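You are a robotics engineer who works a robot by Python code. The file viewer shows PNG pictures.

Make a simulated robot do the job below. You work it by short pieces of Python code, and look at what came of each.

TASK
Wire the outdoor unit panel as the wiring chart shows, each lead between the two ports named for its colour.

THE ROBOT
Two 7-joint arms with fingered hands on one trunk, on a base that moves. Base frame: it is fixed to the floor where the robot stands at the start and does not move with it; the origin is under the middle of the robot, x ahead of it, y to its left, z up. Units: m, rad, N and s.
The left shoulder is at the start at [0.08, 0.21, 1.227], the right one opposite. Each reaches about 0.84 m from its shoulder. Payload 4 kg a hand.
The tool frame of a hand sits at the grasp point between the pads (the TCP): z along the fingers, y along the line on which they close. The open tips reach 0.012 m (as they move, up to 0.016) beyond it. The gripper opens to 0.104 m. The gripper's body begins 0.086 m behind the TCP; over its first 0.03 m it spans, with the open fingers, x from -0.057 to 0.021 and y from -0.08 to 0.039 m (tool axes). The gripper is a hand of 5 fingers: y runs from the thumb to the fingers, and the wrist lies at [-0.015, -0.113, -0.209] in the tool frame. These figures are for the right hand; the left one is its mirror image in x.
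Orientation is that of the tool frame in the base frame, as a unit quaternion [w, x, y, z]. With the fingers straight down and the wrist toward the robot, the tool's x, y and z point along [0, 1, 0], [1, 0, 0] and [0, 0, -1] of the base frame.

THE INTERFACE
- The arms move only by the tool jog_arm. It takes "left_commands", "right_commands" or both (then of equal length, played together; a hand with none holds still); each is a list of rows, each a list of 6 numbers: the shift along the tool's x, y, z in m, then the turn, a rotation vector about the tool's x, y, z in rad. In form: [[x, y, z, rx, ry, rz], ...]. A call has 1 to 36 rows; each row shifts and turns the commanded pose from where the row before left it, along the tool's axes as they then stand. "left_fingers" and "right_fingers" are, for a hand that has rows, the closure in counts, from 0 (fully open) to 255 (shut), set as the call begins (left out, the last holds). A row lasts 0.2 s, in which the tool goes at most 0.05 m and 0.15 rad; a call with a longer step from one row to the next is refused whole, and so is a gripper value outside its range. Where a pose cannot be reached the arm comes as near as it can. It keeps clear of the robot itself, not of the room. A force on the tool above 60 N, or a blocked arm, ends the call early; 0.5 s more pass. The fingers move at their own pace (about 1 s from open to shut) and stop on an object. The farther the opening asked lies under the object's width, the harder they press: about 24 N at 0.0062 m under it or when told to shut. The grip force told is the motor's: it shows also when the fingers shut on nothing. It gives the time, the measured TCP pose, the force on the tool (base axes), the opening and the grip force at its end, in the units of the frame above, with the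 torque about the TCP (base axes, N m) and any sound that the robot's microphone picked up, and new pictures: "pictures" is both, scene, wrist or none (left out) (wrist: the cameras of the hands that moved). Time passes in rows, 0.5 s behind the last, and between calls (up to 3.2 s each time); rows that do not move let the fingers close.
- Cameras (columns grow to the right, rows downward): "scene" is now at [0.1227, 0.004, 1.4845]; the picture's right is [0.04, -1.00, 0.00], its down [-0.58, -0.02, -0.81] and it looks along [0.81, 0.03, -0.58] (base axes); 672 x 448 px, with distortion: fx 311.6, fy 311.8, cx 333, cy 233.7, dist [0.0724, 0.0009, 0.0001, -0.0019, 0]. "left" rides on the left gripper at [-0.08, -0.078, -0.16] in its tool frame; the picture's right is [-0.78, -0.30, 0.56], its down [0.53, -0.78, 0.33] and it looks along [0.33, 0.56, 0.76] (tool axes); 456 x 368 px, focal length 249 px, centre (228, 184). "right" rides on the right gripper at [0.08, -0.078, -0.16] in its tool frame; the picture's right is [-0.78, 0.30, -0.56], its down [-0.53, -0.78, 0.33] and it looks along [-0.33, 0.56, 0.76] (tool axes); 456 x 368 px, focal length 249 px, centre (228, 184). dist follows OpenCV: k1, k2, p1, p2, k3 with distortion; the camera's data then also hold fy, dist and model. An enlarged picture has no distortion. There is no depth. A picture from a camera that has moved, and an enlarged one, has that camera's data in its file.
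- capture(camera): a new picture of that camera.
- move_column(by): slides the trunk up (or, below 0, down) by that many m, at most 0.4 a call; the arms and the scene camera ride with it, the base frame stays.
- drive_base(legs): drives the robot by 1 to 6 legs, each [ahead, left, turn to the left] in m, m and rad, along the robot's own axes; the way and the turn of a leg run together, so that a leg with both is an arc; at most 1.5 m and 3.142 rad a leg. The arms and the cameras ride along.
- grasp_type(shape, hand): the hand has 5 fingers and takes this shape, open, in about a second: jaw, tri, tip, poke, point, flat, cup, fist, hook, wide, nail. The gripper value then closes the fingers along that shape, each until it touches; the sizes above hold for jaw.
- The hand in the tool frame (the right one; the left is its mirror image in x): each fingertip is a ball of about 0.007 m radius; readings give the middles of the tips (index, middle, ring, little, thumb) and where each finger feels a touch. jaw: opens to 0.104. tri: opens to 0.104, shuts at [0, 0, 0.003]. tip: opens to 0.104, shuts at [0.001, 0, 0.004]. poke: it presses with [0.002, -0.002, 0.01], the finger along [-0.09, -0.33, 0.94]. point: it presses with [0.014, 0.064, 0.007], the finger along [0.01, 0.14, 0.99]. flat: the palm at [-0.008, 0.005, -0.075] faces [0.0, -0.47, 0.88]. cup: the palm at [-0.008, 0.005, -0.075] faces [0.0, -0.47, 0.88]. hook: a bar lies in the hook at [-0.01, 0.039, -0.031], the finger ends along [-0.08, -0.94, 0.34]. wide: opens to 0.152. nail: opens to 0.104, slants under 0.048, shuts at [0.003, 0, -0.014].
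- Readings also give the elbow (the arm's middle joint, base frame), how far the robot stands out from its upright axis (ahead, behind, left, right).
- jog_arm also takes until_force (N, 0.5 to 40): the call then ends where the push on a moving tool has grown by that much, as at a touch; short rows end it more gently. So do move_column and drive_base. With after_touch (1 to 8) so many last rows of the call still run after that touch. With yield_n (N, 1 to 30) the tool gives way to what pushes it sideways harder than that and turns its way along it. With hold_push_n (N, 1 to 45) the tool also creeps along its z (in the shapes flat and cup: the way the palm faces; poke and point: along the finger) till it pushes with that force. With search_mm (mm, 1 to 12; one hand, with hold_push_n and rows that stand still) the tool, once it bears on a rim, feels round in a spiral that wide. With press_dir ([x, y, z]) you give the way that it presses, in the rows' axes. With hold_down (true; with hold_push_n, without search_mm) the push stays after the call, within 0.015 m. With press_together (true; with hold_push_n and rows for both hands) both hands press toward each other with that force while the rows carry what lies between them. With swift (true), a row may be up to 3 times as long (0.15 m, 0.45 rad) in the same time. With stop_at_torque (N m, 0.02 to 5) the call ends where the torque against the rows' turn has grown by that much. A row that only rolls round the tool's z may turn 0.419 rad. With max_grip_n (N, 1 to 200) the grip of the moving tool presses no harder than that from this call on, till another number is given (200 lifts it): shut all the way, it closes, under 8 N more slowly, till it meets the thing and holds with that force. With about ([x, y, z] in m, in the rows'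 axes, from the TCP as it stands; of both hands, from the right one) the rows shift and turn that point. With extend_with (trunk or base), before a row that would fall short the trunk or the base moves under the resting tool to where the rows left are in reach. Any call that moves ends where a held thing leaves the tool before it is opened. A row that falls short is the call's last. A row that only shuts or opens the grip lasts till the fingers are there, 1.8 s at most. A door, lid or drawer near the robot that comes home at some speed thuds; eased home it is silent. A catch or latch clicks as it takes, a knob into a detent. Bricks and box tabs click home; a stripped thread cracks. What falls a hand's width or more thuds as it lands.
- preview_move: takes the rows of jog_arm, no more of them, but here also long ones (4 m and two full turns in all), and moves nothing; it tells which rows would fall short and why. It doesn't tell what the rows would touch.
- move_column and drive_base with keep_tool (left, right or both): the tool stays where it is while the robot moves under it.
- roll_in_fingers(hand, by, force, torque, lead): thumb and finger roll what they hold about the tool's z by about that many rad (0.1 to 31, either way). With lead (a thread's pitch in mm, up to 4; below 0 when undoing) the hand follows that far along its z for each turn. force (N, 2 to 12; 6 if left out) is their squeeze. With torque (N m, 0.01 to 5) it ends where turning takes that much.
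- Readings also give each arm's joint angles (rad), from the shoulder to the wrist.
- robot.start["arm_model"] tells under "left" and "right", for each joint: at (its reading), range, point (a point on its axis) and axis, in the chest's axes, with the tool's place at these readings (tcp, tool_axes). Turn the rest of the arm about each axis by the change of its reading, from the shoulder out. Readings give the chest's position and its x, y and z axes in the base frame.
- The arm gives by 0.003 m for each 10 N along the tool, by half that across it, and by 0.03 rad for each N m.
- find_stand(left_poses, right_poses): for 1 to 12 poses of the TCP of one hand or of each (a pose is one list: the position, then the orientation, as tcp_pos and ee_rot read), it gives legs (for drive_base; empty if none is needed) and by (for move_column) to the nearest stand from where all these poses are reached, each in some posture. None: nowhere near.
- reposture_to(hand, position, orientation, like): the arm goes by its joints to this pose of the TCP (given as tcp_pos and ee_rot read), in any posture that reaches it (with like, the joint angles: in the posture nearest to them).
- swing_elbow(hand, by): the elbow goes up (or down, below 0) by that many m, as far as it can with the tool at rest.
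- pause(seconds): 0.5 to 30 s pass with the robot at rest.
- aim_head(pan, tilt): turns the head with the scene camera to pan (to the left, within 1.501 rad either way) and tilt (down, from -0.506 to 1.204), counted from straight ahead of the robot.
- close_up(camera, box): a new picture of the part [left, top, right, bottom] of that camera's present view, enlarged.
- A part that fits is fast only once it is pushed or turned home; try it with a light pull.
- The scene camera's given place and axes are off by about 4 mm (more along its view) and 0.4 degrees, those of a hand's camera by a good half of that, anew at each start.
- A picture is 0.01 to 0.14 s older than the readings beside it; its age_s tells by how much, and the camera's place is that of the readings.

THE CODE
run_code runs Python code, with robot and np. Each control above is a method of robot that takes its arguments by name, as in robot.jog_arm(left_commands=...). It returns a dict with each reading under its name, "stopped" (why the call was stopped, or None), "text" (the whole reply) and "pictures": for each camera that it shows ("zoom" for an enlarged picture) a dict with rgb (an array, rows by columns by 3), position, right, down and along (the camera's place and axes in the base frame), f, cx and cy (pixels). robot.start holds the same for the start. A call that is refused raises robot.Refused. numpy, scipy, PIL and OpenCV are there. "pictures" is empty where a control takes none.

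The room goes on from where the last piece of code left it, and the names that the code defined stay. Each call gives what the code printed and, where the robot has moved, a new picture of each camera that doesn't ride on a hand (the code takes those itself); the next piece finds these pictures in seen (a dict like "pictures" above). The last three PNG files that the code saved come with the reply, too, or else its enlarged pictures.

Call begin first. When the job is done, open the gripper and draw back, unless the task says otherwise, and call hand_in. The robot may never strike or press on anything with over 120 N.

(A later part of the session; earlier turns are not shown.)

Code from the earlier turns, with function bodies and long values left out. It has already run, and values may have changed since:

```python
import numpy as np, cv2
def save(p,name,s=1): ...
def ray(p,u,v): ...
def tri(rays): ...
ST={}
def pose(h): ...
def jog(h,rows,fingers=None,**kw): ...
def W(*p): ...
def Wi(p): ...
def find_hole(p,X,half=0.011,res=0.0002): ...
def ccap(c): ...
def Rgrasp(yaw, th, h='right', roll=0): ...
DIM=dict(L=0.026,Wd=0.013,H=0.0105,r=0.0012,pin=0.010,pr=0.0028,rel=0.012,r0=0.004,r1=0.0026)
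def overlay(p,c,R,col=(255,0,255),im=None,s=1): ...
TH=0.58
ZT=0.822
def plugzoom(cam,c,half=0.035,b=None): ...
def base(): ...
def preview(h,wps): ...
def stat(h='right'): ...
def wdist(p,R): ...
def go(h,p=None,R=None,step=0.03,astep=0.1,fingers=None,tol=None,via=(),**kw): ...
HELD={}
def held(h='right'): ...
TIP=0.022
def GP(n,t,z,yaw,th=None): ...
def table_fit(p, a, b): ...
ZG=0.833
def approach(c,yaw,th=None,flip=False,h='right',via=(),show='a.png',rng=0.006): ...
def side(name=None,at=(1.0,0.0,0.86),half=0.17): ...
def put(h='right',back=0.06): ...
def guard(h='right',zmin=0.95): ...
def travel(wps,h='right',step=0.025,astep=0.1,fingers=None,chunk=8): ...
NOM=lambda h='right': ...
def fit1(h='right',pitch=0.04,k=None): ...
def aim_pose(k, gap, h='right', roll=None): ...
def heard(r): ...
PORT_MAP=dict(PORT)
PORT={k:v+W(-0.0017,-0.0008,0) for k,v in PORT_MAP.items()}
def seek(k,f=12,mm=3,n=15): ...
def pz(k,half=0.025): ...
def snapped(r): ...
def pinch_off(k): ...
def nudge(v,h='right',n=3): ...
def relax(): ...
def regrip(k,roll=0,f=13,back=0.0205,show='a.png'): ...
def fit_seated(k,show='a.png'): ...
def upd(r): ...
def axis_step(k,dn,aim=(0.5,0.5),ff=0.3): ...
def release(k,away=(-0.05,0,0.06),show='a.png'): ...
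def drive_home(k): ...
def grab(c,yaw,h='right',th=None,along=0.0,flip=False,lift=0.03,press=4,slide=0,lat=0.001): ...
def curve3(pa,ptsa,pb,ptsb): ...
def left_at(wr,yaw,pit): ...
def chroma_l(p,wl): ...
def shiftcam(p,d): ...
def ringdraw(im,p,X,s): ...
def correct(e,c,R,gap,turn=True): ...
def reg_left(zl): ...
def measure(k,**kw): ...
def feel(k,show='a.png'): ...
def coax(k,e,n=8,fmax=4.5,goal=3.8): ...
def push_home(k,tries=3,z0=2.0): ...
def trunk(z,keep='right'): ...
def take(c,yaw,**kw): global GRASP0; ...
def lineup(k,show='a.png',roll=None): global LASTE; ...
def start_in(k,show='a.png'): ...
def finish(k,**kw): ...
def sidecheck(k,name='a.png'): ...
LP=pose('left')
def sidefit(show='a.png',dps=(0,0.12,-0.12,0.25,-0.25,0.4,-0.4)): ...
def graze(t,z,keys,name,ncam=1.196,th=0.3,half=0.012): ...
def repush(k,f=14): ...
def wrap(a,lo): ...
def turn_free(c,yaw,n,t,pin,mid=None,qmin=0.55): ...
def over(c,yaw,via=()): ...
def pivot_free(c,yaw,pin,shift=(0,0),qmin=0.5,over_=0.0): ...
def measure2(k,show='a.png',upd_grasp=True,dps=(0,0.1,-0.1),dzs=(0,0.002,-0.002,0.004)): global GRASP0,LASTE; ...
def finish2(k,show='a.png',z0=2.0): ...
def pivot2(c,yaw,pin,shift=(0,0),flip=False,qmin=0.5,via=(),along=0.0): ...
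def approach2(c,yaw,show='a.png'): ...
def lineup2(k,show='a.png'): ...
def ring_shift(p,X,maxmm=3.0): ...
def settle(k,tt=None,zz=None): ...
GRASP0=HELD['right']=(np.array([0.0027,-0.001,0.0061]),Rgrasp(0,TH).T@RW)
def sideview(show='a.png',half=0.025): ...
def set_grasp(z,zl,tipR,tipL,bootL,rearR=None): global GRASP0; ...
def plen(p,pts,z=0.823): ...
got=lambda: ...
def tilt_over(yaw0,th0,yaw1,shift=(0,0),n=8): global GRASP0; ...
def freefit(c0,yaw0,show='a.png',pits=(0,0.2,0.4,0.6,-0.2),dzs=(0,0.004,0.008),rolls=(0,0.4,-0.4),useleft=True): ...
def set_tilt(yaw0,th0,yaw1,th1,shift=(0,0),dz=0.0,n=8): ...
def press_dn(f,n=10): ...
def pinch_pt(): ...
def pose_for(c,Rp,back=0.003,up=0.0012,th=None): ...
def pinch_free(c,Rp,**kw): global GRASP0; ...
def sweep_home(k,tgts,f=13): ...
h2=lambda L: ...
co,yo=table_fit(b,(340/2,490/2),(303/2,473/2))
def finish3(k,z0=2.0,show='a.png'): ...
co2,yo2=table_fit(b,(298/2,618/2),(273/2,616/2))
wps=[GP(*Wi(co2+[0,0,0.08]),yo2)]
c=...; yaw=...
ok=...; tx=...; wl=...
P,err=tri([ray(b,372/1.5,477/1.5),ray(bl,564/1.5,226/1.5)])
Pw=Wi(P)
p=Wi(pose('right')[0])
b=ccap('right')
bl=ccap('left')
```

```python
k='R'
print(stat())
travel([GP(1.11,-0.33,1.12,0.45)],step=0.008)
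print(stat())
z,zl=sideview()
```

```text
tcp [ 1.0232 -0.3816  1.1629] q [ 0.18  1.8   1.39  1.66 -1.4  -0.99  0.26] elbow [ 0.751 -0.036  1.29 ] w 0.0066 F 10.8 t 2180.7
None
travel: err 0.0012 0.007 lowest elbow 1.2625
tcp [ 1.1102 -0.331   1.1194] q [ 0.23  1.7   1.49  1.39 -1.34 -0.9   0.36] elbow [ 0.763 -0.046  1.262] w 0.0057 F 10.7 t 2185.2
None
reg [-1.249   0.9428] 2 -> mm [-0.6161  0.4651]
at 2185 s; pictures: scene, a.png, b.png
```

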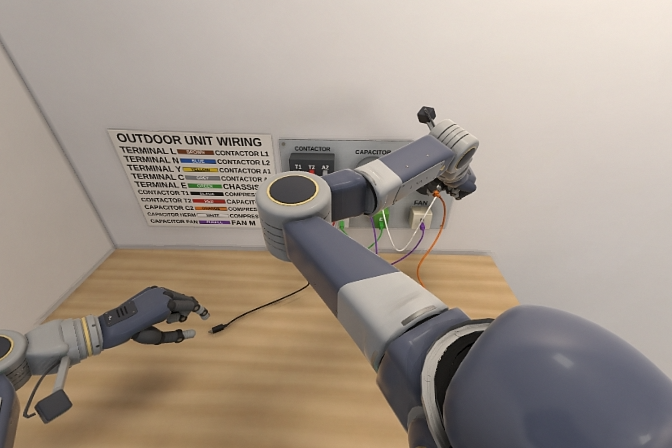

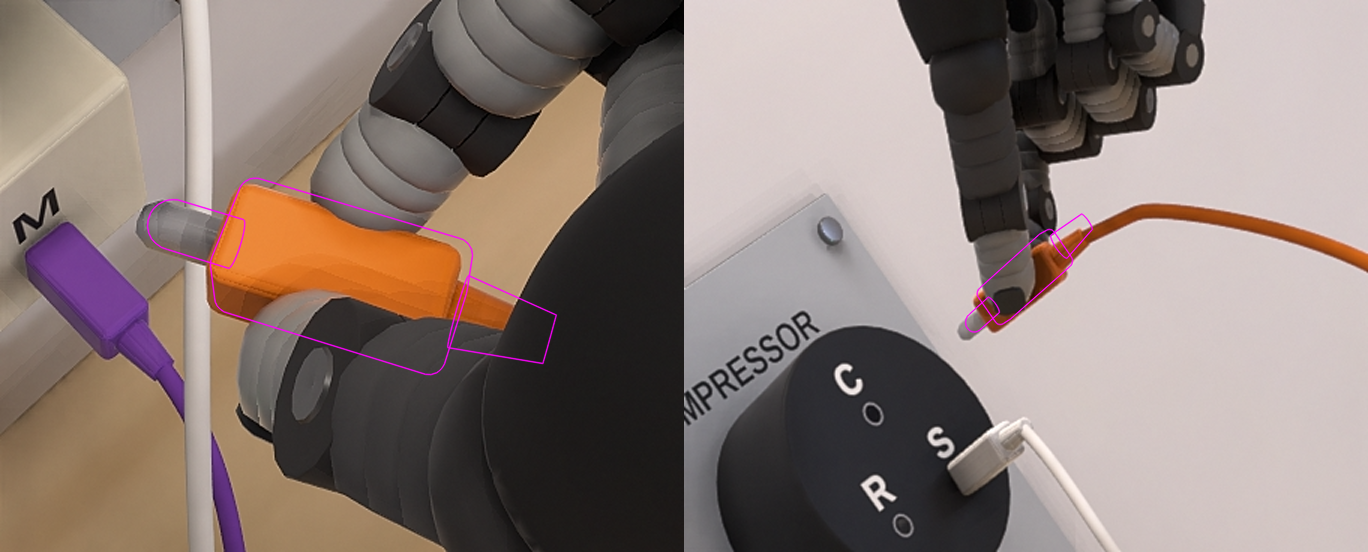

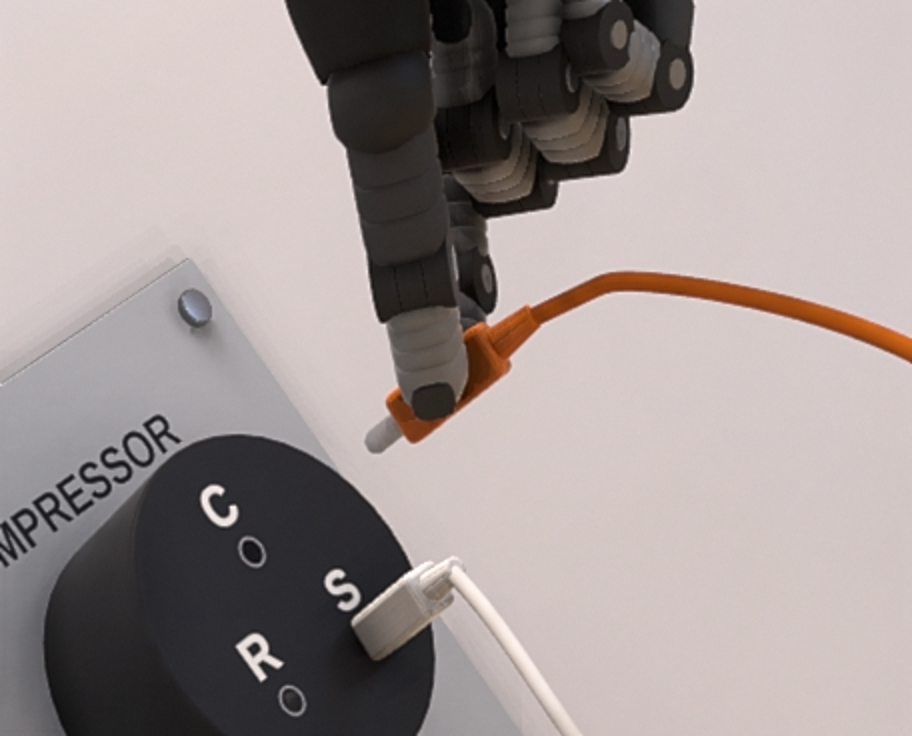

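```python
import inspect
set_grasp(z,zl,(137/1.5,225/1.5),(367/2,447/2),(535/2,315/2))
t_,z_=Wi(PORT[k])[1:]
print(t_,z_)
wps=[GP(1.13,t_,z_+0.02,0),aim_pose(k,0.03)]
print(preview('right',wps))
travel(wps,step=0.008)
stat()
e=lineup(k,show='b.png'); sidecheck(k); print(e, pinch_off(k))
```

```text
tip shift [ 1.1  2.1 -0.2] [0.0009 0.0009] len 0.0448 pitch 0.052 was [ 0.446 -0.008 -0.008]
held [ 0.2 -1.4  7.2]
-0.327311093048381 1.0832579276633345
every row is in reach
right fingertips at the last pose, as now bent (base frame): [[1.195, -0.127, 1.086], [1.155, -0.123, 1.136], [1.137, -0.124, 1.133], [1.124, -0.125, 1.131], [1.191, -0.106, 1.087]]
travel: err 0.0016 0.007 lowest elbow 1.2011
tcp [ 1.1516 -0.3287  1.0904] q [ 0.3   1.52  1.3   0.97 -1.78 -1.07  1.34] elbow [ 0.776 -0.068  1.204] w 0.0068 F 10.5 t 2189.2
held [-0.4 -0.2  6.8] tip-hole [-12.8  -1.5  -0.5] yaw,pitch [-0.     0.003] q 0.48 ring [-0.6  0.7  0. ] 0.57 left [-1.1  1. ] 1 g 10.6
held [1.5 2.8 7.9] tip-hole [-3.7 -0.8 -1.2] yaw,pitch [0.001 0.003] q 0.52 ring [ 0.2 -0.6  0. ] 0.48 left [0. 0.] 0 g 10.9
held [0.  1.7 7.1] tip-hole [-3.9  0.4  0.6] yaw,pitch [-0.001  0.003] q 0.46 ring [-0.3 -0.   0. ] 0.46 left [0. 0.] 0 g 10.8
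[-3.8722  0.42    0.6046] [-26.5994   2.3487   4.8392]
at 2193 s; pictures: scene, b.png, a.png
```

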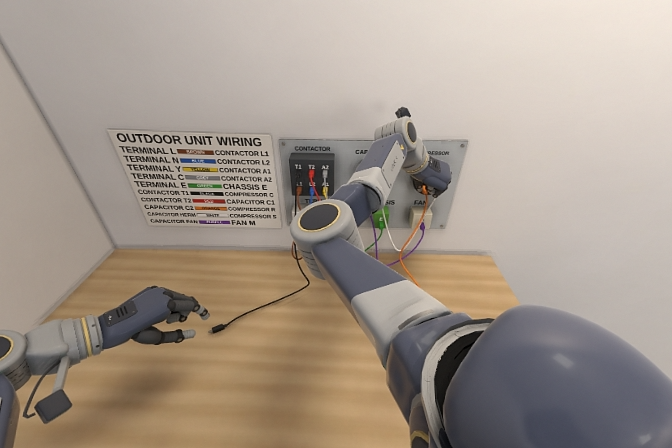

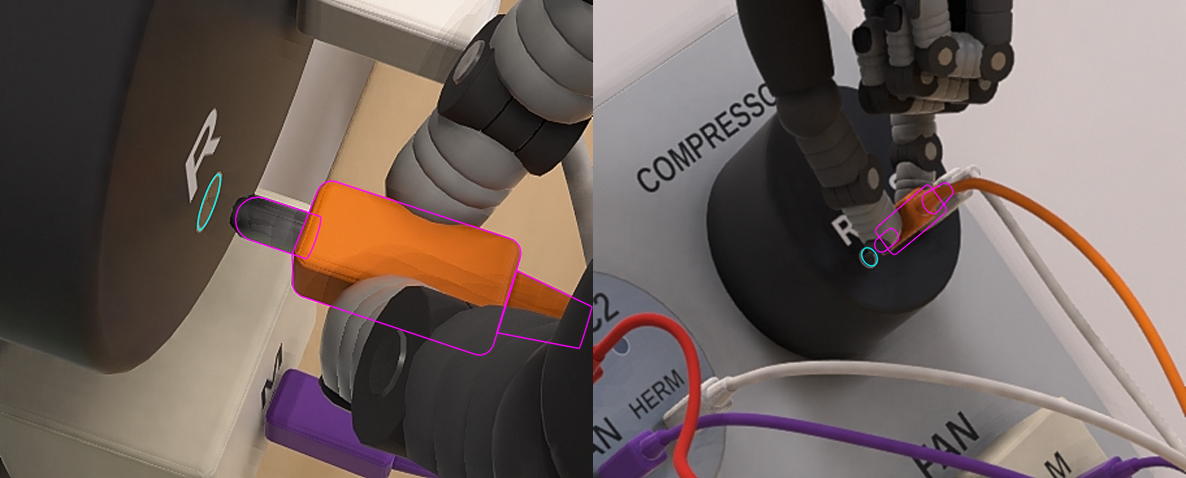

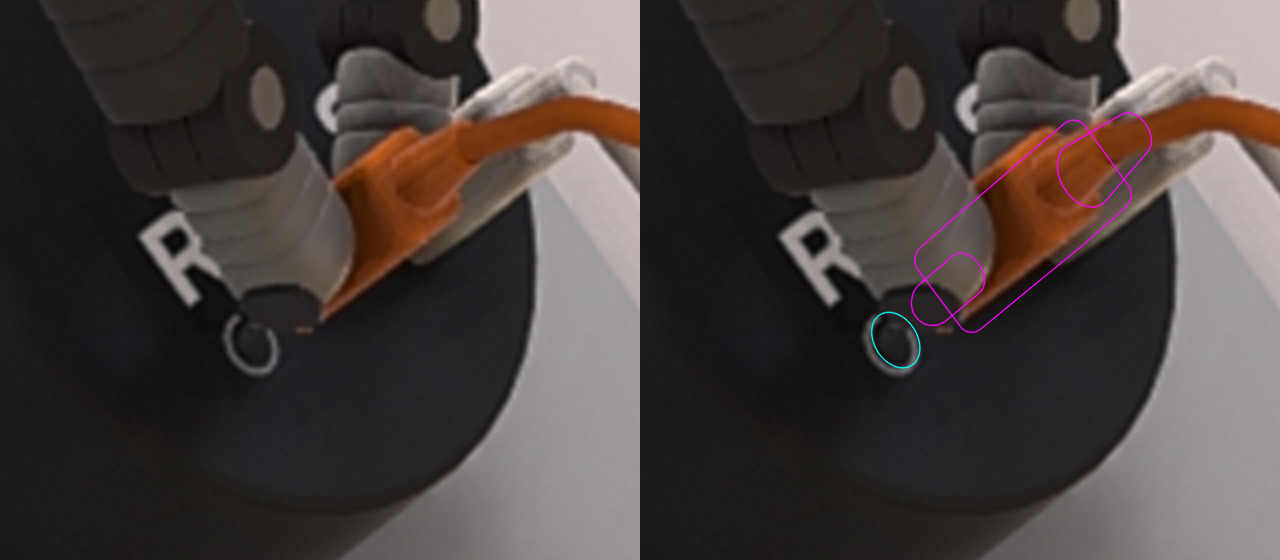

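```python
nudge((0,-0.0016,-0.0026))
HELD['right']=GRASP0
sidecheck(k); print(pinch_off(k))
c0,R0=held('right'); print((Wi(c0+R0[:,0]*TIP)-Wi(PORT[k]))*1000)
zz=pz(k); save(ringdraw(overlay(zz,c0,R0,s=2),zz,PORT[k],2),'b.png')
```

```text
[-25.6949   1.1689   2.1392]
[-3.0765  2.2907 -2.1152]
at 2194 s; pictures: scene, a.png, b.png
```

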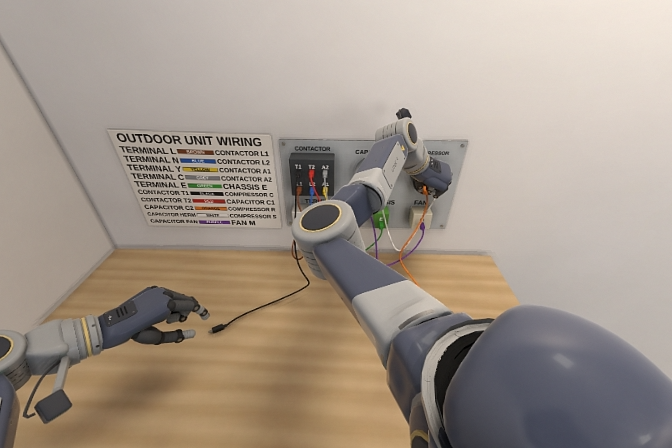

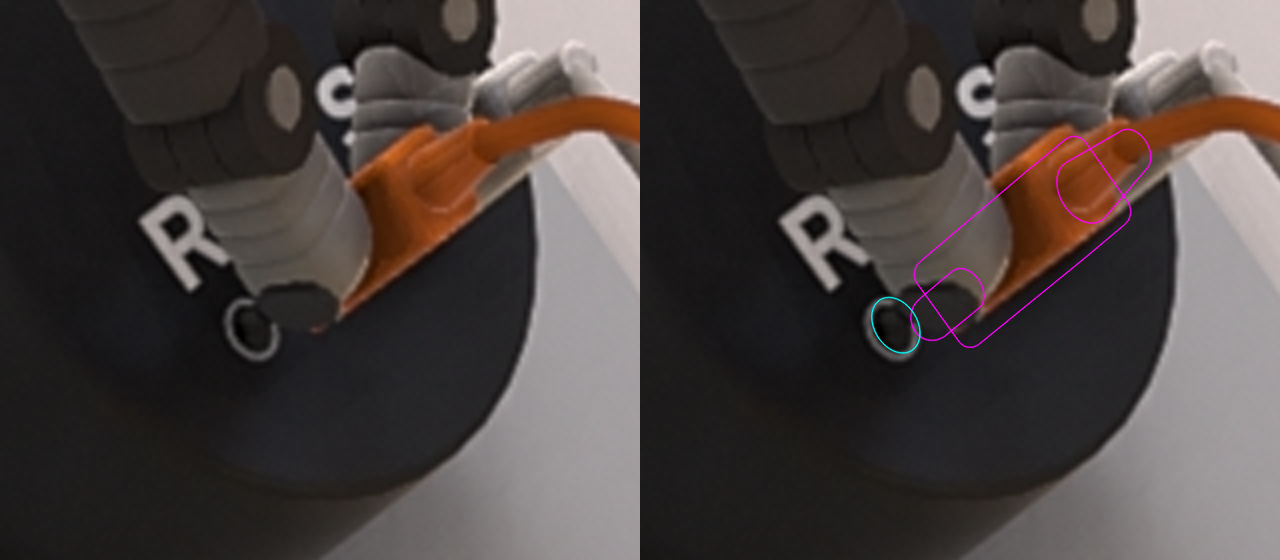

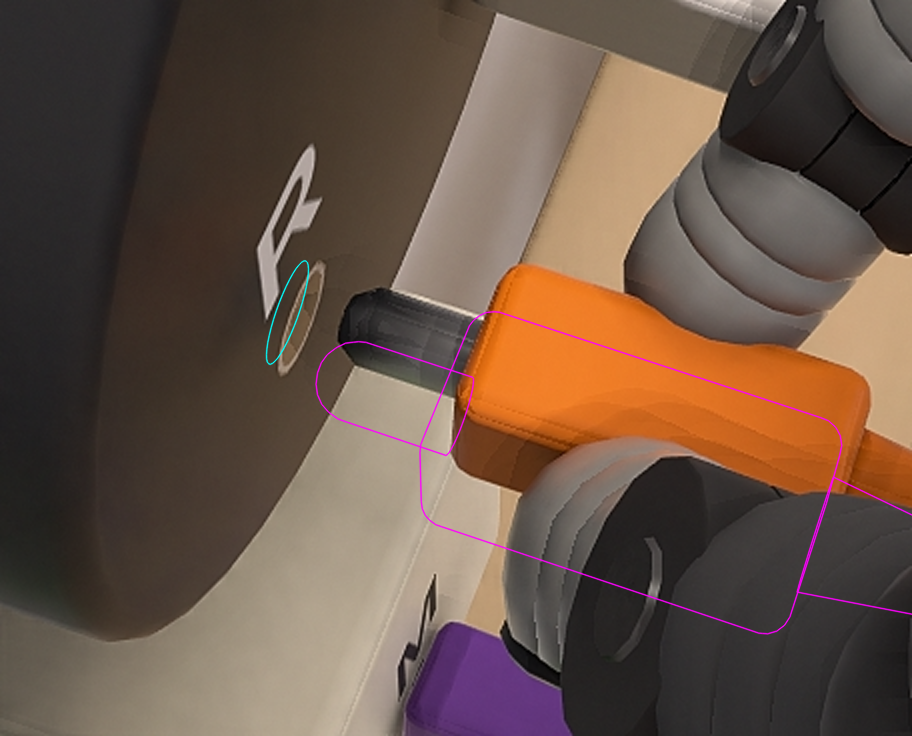

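```python
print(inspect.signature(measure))
HELD['right']=(np.array([-0.0005,0.0003,0.0060]),GRASP0[1]); GRASP0=HELD['right']
r_=measure(k)
e=start_in(k,show='b.png'); print(e,pinch_off(k))
```

```text
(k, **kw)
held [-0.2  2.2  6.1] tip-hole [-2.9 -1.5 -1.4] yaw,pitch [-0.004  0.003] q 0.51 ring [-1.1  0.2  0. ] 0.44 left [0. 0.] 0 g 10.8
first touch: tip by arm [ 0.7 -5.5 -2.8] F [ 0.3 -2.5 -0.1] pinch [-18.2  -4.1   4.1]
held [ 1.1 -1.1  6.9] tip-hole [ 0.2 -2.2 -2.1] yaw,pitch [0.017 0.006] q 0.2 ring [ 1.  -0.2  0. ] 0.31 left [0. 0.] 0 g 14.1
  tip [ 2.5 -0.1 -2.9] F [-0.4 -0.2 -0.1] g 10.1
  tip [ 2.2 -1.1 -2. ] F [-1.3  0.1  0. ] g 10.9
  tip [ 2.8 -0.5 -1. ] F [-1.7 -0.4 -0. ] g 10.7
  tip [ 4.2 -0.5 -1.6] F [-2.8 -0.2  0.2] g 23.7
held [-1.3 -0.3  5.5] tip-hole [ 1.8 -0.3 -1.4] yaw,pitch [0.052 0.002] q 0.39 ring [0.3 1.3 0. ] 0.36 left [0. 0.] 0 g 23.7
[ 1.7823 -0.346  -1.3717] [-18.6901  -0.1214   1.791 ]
at 2204 s; pictures: scene, b.png
```

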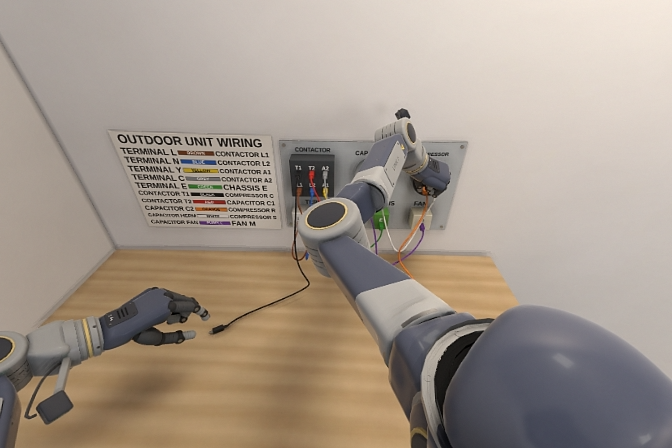

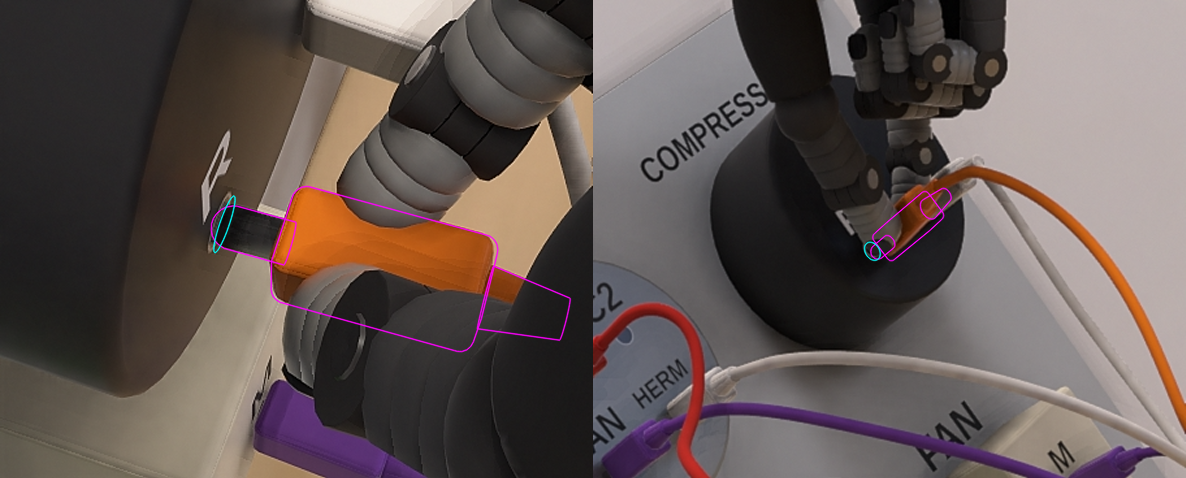

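```python
ok=finish3(k,z0=2.4)
stat()
```

```text
moved [4.4616 1.6321 3.    ] F [-10.4894  -2.3713   2.1   ] [-9.0216 -1.4477  2.33  ] w 0.005 24.0
  pinch [-14.6   1.6   4.4]
>> 2207.8 heard: snap
moved [ 3.1835  0.7454 -1.8   ] F [-9.3808 -1.8604  3.4   ] [-9.2109 -1.82    3.33  ] w 0.005 23.9
['heard: snap']
  pinch [-11.5   2.5   3.1]
moved [ 1.9231 -0.0429  0.3   ] F [-13.2196  -0.0484   1.6   ] [-12.3407   0.2601   1.49  ] w 0.0049 24.5
moved [-0.0984  0.0178  0.1   ] F [-12.7014   0.5693  -0.1   ] [-13.2494   0.2924  -0.57  ] w 0.0049 23.4
  settle pinch [-9.6  2.5  3.5]
R snap True
tcp [ 1.1408 -0.3261  1.147 ] q [ 0.3   1.6   1.23  0.98 -1.79 -1.16  1.28] elbow [ 0.777 -0.064  1.235] w 0.0216 F 0.1 t 2218.3
at 2218 s; pictures: scene, a.png
```

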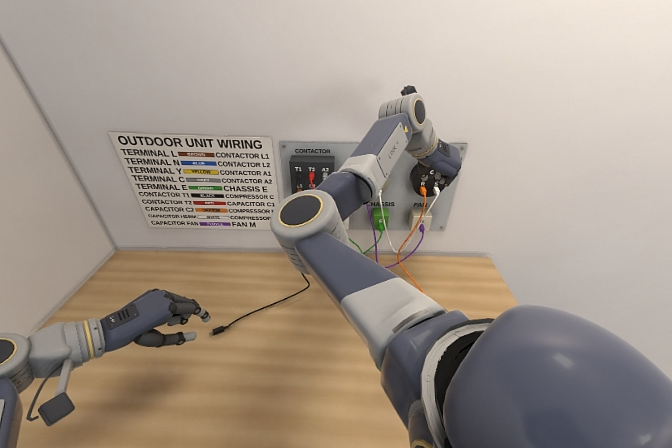

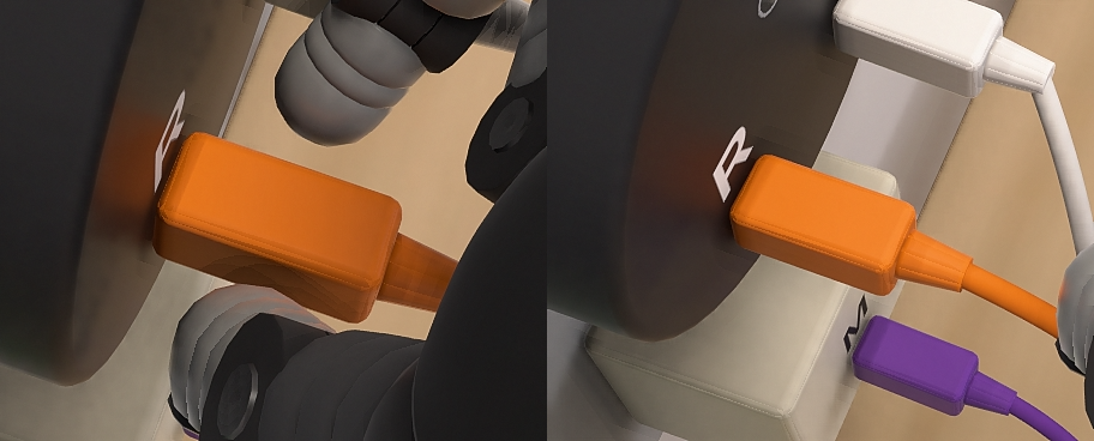

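```python
wps=[GP(1.04,-0.33,1.15,0.3),GP(0.97,-0.36,1.05,0.6)]
print(preview('right',wps))
travel(wps,step=0.012)
stat()
b=ccap('right'); save(b,'a.png',2)
zl=plugzoom('left',W(1.05,-0.33,0.92),0.18); save(zl,'b.png',2)
```

```text
every row is in reach
right fingertips at the last pose, as now bent (base frame): [[1.032, -0.193, 1.047], [0.991, -0.203, 1.084], [0.977, -0.214, 1.082], [0.966, -0.221, 1.081], [1.007, -0.169, 1.048]]
travel: err 0.0025 0.006 lowest elbow 1.2364
tcp [ 0.9705 -0.3625  1.0502] q [ 0.22  1.61  1.62  1.94 -0.8  -1.16 -0.43] elbow [ 0.765 -0.045  1.236] w 0.0216 F 0.1 t 2223.6
at 2224 s; pictures: scene, a.png, b.png
```

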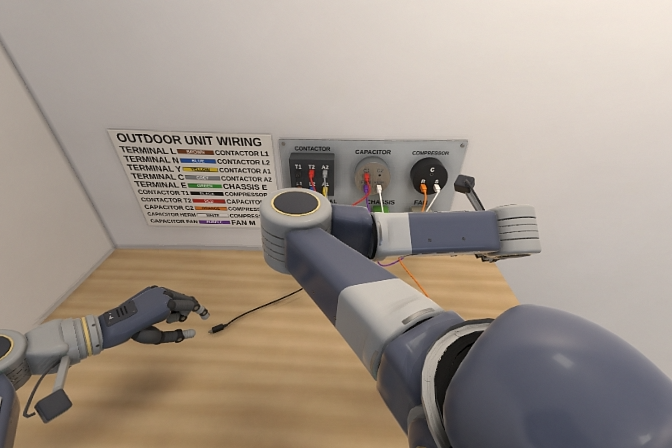

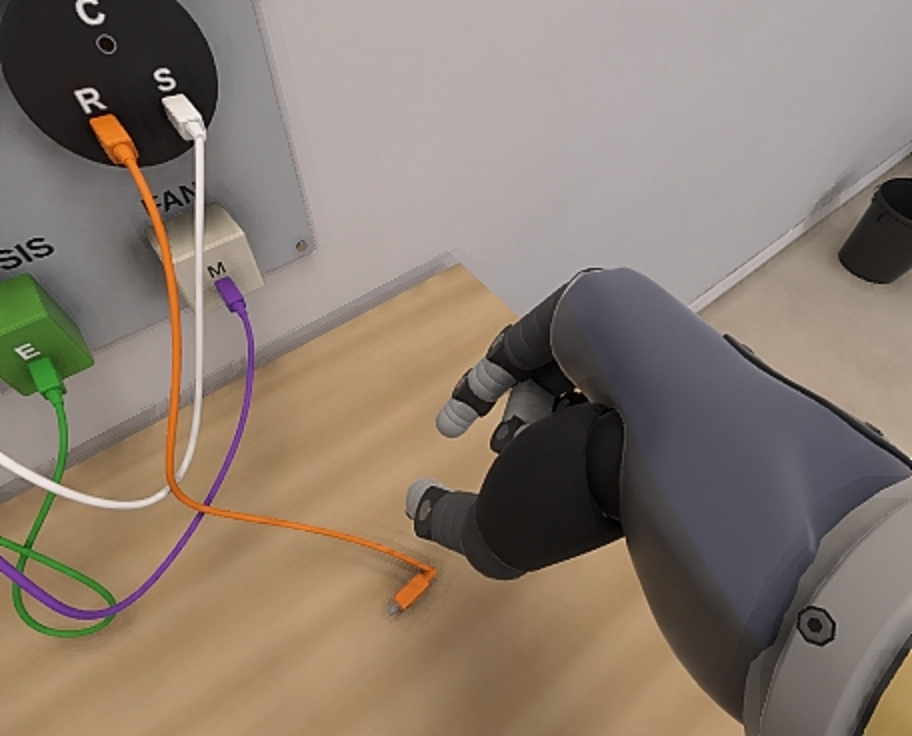

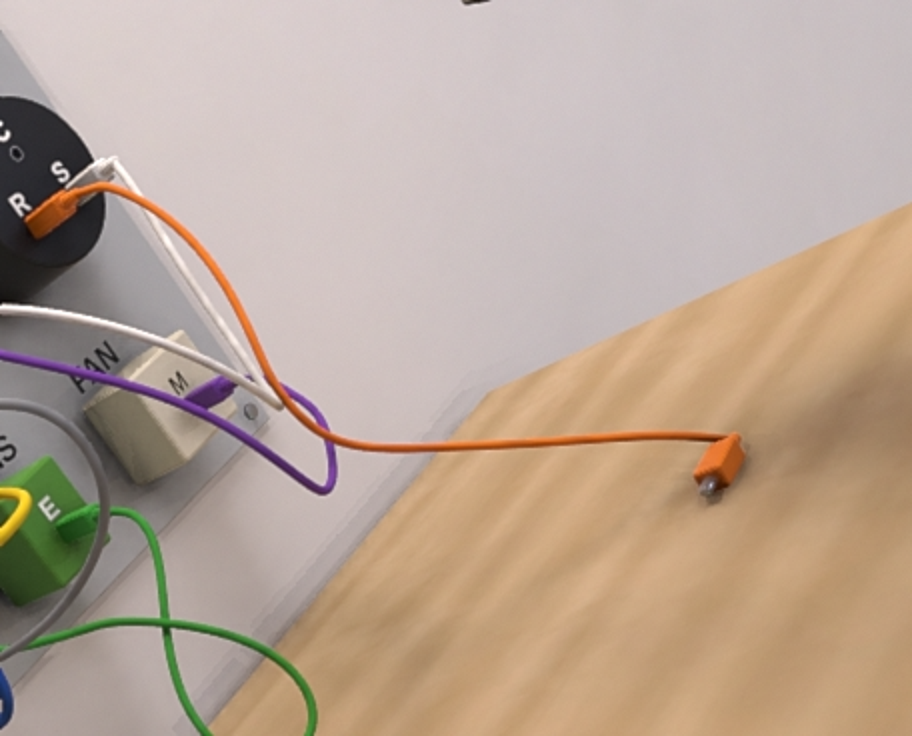

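```python
c,yaw=table_fit(b,(412/2,592/2),(391/2,612/2))
print(Wi(c),yaw)
# cable by two views
ptsR=[(432,570),(400,556),(370,543),(330,533),(290,524),(250,518),(210,511),(180,497),(170,470),(174,400),(175,330),(168,260),(155,205)]
ptsL=np.array([(735,438),(690,436),(640,437),(580,440),(520,444),(460,447),(400,448),(350,442),(320,430),(290,405),(265,365),(245,320),(225,280),(195,240),(160,210),(120,190)])/2
dl=np.concatenate([np.linspace(ptsL[i],ptsL[i+1],20) for i in range(len(ptsL)-1)])
for u,v in ptsR:
    best=min((tri([ray(b,u/2,v/2),ray(zl,*p)]) for p in dl),key=lambda x:np.max(x[1]))
    print((u,v),Wi(best[0]).round(3),np.round(best[1],4))
g_,R_=GP(*Wi(c),yaw); print('wdist',wdist(g_,R_))
```

```text
[ 0.9763 -0.3432  0.8272] 1.63
[ 0.9763 -0.3432  0.8272] 1.6345527688136372
(432, 570) [ 0.98  -0.364  0.829] [0.0002 0.0002]
(400, 556) [ 0.998 -0.349  0.848] [0.0001 0.0001]
(370, 543) [ 1.015 -0.336  0.862] [0.0001 0.0001]
(330, 533) [ 1.032 -0.317  0.88 ] [0. 0.]
(290, 524) [ 1.048 -0.299  0.896] [0.0002 0.0002]
(250, 518) [ 1.059 -0.282  0.912] [0.0001 0.0001]
(210, 511) [ 1.068 -0.266  0.931] [0.0001 0.0001]
(180, 497) [ 1.074 -0.26   0.952] [0.0001 0.0001]
(170, 470) [ 1.08  -0.265  0.971] [0.0001 0.0001]
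(174, 400) [ 1.092 -0.286  1.007] [0.0001 0.0001]
(175, 330) [ 1.108 -0.304  1.033] [0.0001 0.0001]
(168, 260) [ 1.128 -0.318  1.056] [0. 0.]
(155, 205) [ 1.147 -0.326  1.072] [0.0002 0.0002]
wdist 0.4932149227131579
at 2224 s; pictures: none, as the robot has not moved
```

```python
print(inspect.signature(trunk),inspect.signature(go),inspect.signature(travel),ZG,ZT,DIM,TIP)
trunk(1.17,keep='left'); stat(); print(Wi(pose('left')[0]))
D=lambda y:np.array([np.cos(y),np.sin(y)]); Lf=lambda y:np.array([-np.sin(y),np.cos(y)])
def pushpose(cw,y,x=-0.014,r=0.0125,dz=0.002,th=TH):
    P_=cw+x*D(y)+r*Lf(y); R=Rgrasp(y-np.pi/2,th); g=W(P_[0],P_[1],0)-R@[0.001,0,0.004]; g[2]=ZG+dz; return g,R
cw=Wi(c)[:2]; N0=cw+0.0125*D(yaw)
arc=[]
for s in np.linspace(0,1,7):
    y=yaw+0.95*s; arc.append(pushpose(N0+s*np.array([0.02,0.003])-0.0125*D(y),y))
g0,R0_=pushpose(cw,yaw,r=0.024)
wps=[(g0+[0,0,0.08],R0_),(g0+[0,0,0.015],R0_)]
print(preview('right',wps+[(g0,R0_)]+arc))
jog('right',[[0.]*6]*2,fingers=255,max_grip_n=8)
travel(wps,step=0.012); stat()
zr=plugzoom('right',c,0.06); zl=plugzoom('left',c,0.06); save(np.concatenate([zr['rgb'],zl['rgb']],1),'a.png',1.4)
```

```text
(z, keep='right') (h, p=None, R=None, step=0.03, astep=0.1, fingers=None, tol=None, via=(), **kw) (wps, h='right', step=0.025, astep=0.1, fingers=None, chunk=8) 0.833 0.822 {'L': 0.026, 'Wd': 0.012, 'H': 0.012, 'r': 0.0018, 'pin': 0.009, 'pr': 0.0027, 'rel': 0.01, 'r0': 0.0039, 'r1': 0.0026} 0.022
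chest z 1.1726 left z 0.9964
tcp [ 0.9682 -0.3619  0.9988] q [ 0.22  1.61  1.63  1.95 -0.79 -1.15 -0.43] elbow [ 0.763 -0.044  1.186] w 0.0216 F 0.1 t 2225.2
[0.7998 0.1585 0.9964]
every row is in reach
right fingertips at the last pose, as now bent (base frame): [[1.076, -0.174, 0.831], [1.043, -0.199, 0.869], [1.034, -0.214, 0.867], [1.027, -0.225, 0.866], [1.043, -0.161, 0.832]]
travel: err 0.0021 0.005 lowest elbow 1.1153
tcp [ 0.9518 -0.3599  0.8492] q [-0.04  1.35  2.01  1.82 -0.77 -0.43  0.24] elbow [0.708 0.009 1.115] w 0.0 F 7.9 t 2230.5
at 2231 s; pictures: scene, a.png
```

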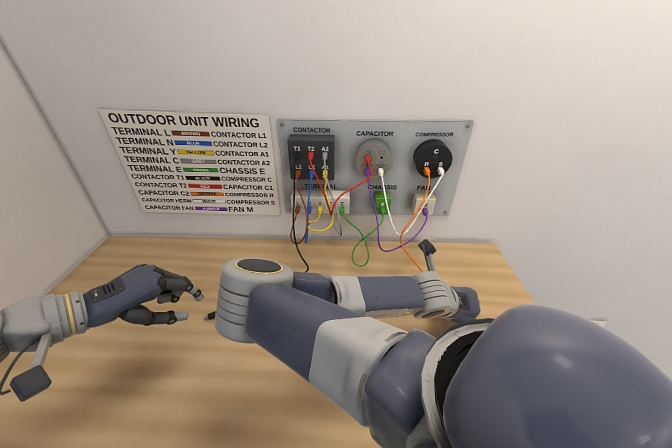

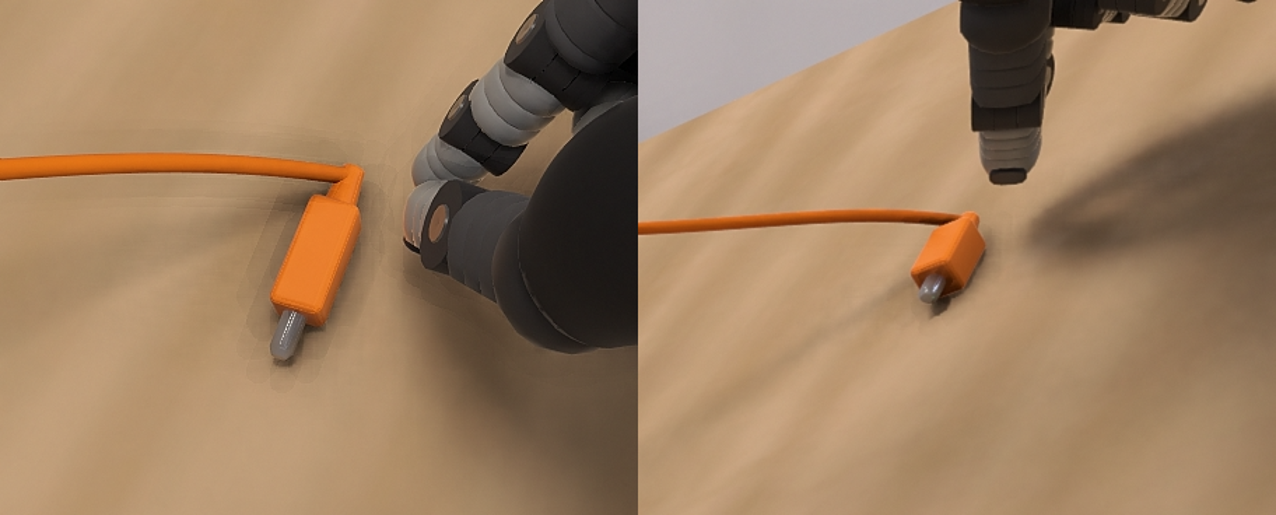

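```python
go('right',g0,R0_,step=0.004,tol=0.001)
travel(arc[:4],step=0.004,astep=0.06); stat()
zr=plugzoom('right',c,0.06); zl=plugzoom('left',c,0.06); save(np.concatenate([zr['rgb'],zl['rgb']],1),'a.png',1.4)
travel(arc[4:],step=0.004,astep=0.06); stat()
zr=plugzoom('right',c,0.06); zl=plugzoom('left',c,0.06); save(np.concatenate([zr['rgb'],zl['rgb']],1),'b.png',1.4)
```

```text
travel: err 0.0017 0.009 lowest elbow 1.0115
tcp [ 0.9865 -0.3585  0.8354] q [ 0.12  1.    1.75  1.73 -0.3  -0.94 -0.16] elbow [ 0.711 -0.049  1.012] w 0.0 F 7.9 t 2236.2
travel: err 0.0021 0.004 lowest elbow 0.9933
tcp [ 1.0096 -0.3554  0.833 ] q [ 0.44  0.93  1.53  1.5  -0.12 -1.32 -0.52] elbow [ 0.738 -0.12   0.993] w 0.0 F 7.8 t 2239.4
at 2239 s; pictures: scene, a.png, b.png
```

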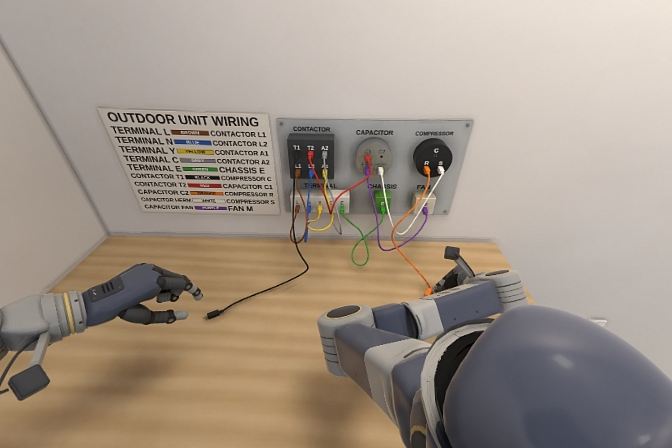

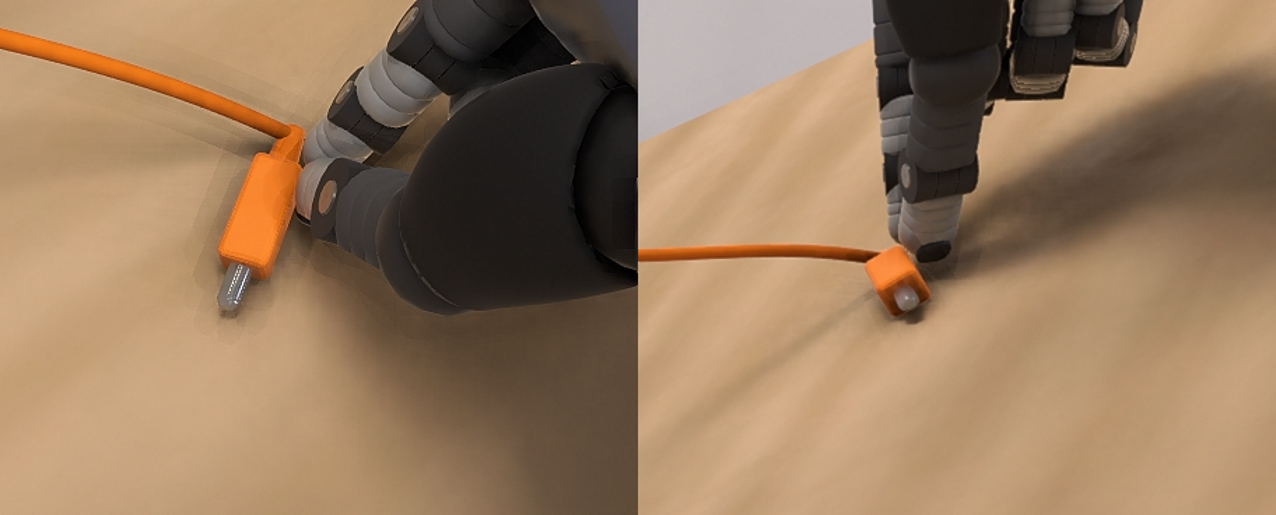

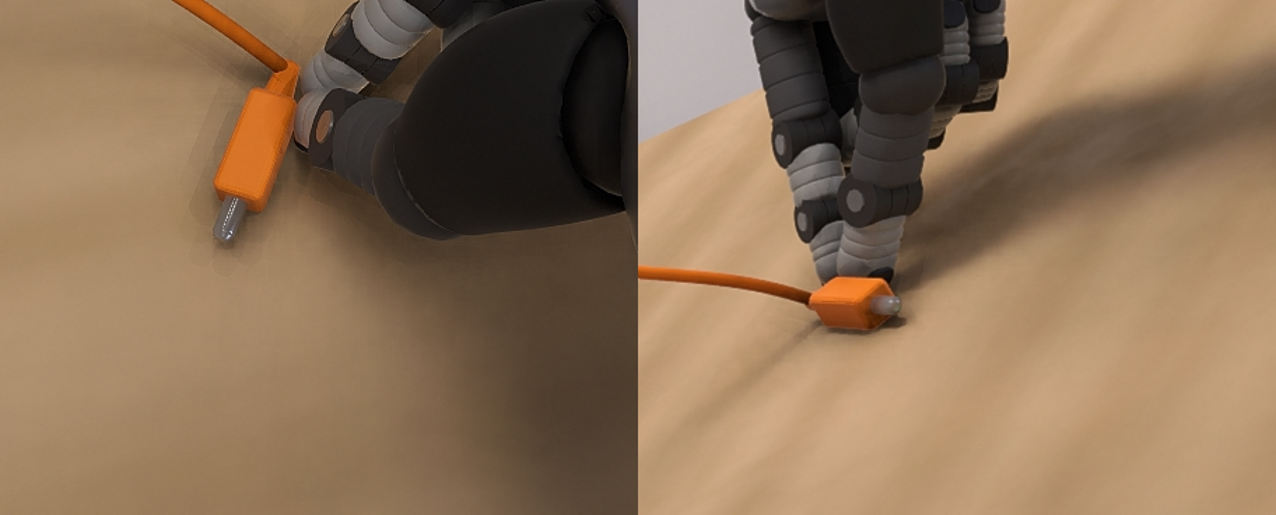

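```python
y=yaw+0.95; cw1=N0+np.array([0.02,0.003])-0.0125*D(y)
g1,R1=pushpose(cw1,y,r=0.03,dz=0.006)
go('right',g1,R1,step=0.004)
go('right',g1+[0,0,0.03],R1,step=0.01)
c1=W(cw1[0],cw1[1],0.828)
b=plugzoom('right',c1,0.07); zl=plugzoom('left',c1,0.09); save(b,'a.png',2); save(zl,'b.png',2)
print(cw1,y)
```

```text
[ 1.0061 -0.3343] 2.584552768813637
at 2242 s; pictures: scene, a.png, b.png
```

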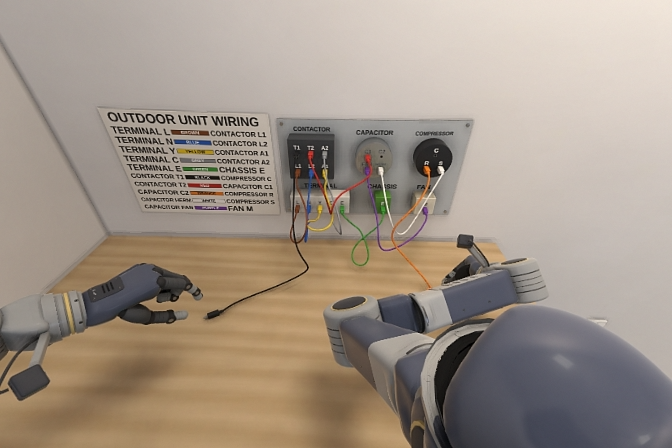

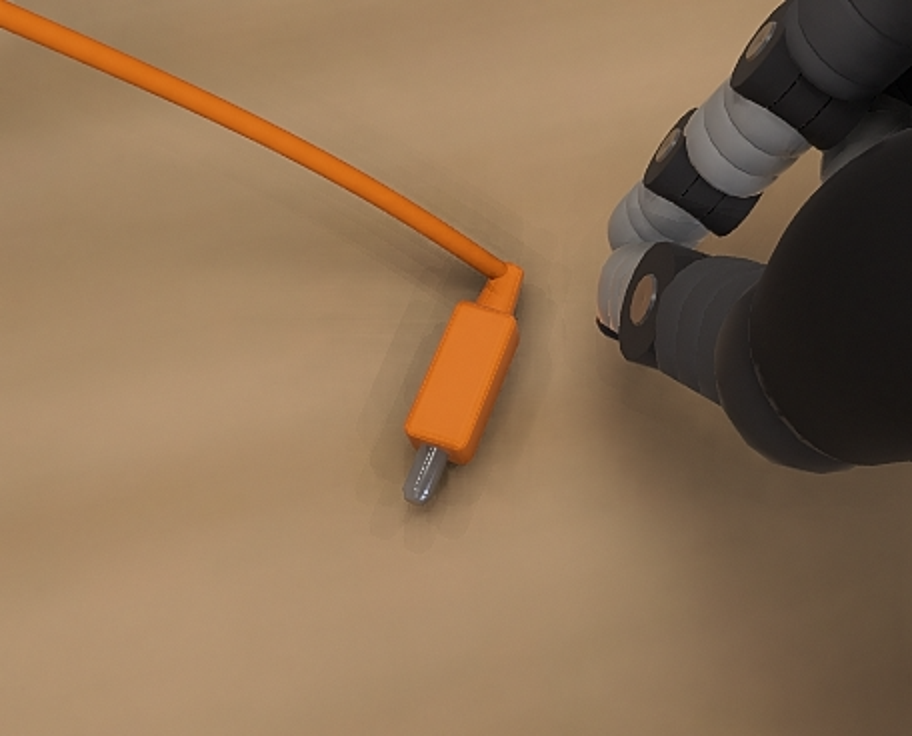

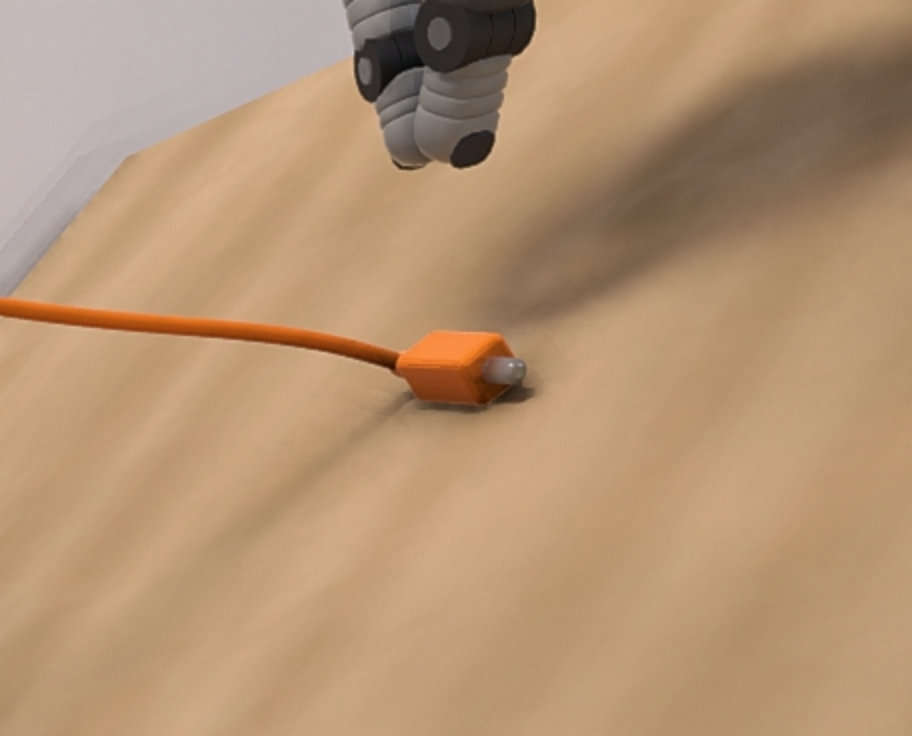

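```python
c,yaw=table_fit(b,(460/2,380/2),(415/2,500/2))
def cable3(b,zl,pR,pL,c,yaw):
    pL=np.array(pL)/2; dl=np.concatenate([np.linspace(pL[i],pL[i+1],25) for i in range(len(pL)-1)]); out=[]
    for u,v in pR:
        best=min((tri([ray(b,u/2,v/2),ray(zl,*p)]) for p in dl),key=lambda x:np.max(x[1])); w=Wi(best[0]); d=w[:2]-Wi(c)[:2]
        print(w.round(3),'x,r,h',np.round([d@D(yaw),-d@Lf(yaw),w[2]-0.821],3),np.round(max(best[1]),4)); out.append(w)
    return np.array(out)
CB=cable3(b,zl,[(503,270),(460,243),(400,207),(320,160),(220,113),(110,60),(10,12)],[(402,363),(360,350),(310,338),(250,331),(180,326),(100,318),(0,306)],c,yaw)
print(base())
print({k_:v for k_,v in ST.items() if 'stand' in k_ or 'extent' in k_ or 'out' in k_})
```

```text
[ 1.0032 -0.3347  0.8272] 2.6
[ 1.023 -0.346  0.828] x,r,h [-0.023  0.001  0.007] 0.0007
[ 1.026 -0.339  0.837] x,r,h [-0.022  0.008  0.016] 0.0001
[ 1.03  -0.331  0.848] x,r,h [-0.02   0.017  0.027] 0.0001
[ 1.035 -0.32   0.86 ] x,r,h [-0.02   0.029  0.039] 0.0001
[ 1.04  -0.307  0.872] x,r,h [-0.018  0.043  0.051] 0.0
[ 1.045 -0.294  0.885] x,r,h [-0.015  0.057  0.064] 0.0001
[ 1.049 -0.284  0.896] x,r,h [-0.013  0.068  0.075] 0.0002
(array([ 0.3172, -0.1213]), np.float64(0.7710790650221573))
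{'stands out': [0.619, 0.27, 0.286, 0.712], "right joints allow a turn about the tool's z of": [2.793, -2.269], 'right hand out of reach, approached as far as the arm can': 'row 1', "left joints allow a turn about the tool's z of": [0.698, -3.665], 'left hand out of reach, approached as far as the arm can': 'row 15 (row 15: joint 4 at its end (1 is at the shoulder); short by 0.013 m and 0.017 rad)'}
at 2242 s; pictures: none, as the robot has not moved
```

```python
g_,R_=GP(*Wi(c+[0,0,0.006]),yaw); print(wdist(g_,R_))
print(preview('right',[GP(0.99,-0.37,0.92,1.6),GP(*Wi(c+[0,0,0.08]),yaw),(g_,R_)]))
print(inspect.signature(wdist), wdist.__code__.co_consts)
r=robot.aim_head(pan=-0.6,tilt=1.2); upd(r); save(r['pictures']['scene'],'a.png',1.5)
```

```text
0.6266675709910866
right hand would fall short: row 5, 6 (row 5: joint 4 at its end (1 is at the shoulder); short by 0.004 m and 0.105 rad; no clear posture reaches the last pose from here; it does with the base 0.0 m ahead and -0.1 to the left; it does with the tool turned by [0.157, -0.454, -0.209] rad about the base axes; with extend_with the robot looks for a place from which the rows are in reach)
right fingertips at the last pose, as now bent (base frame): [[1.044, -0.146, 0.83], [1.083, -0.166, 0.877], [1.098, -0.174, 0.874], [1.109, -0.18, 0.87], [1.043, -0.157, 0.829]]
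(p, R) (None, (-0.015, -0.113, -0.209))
at 2243 s; pictures: scene, a.png
```

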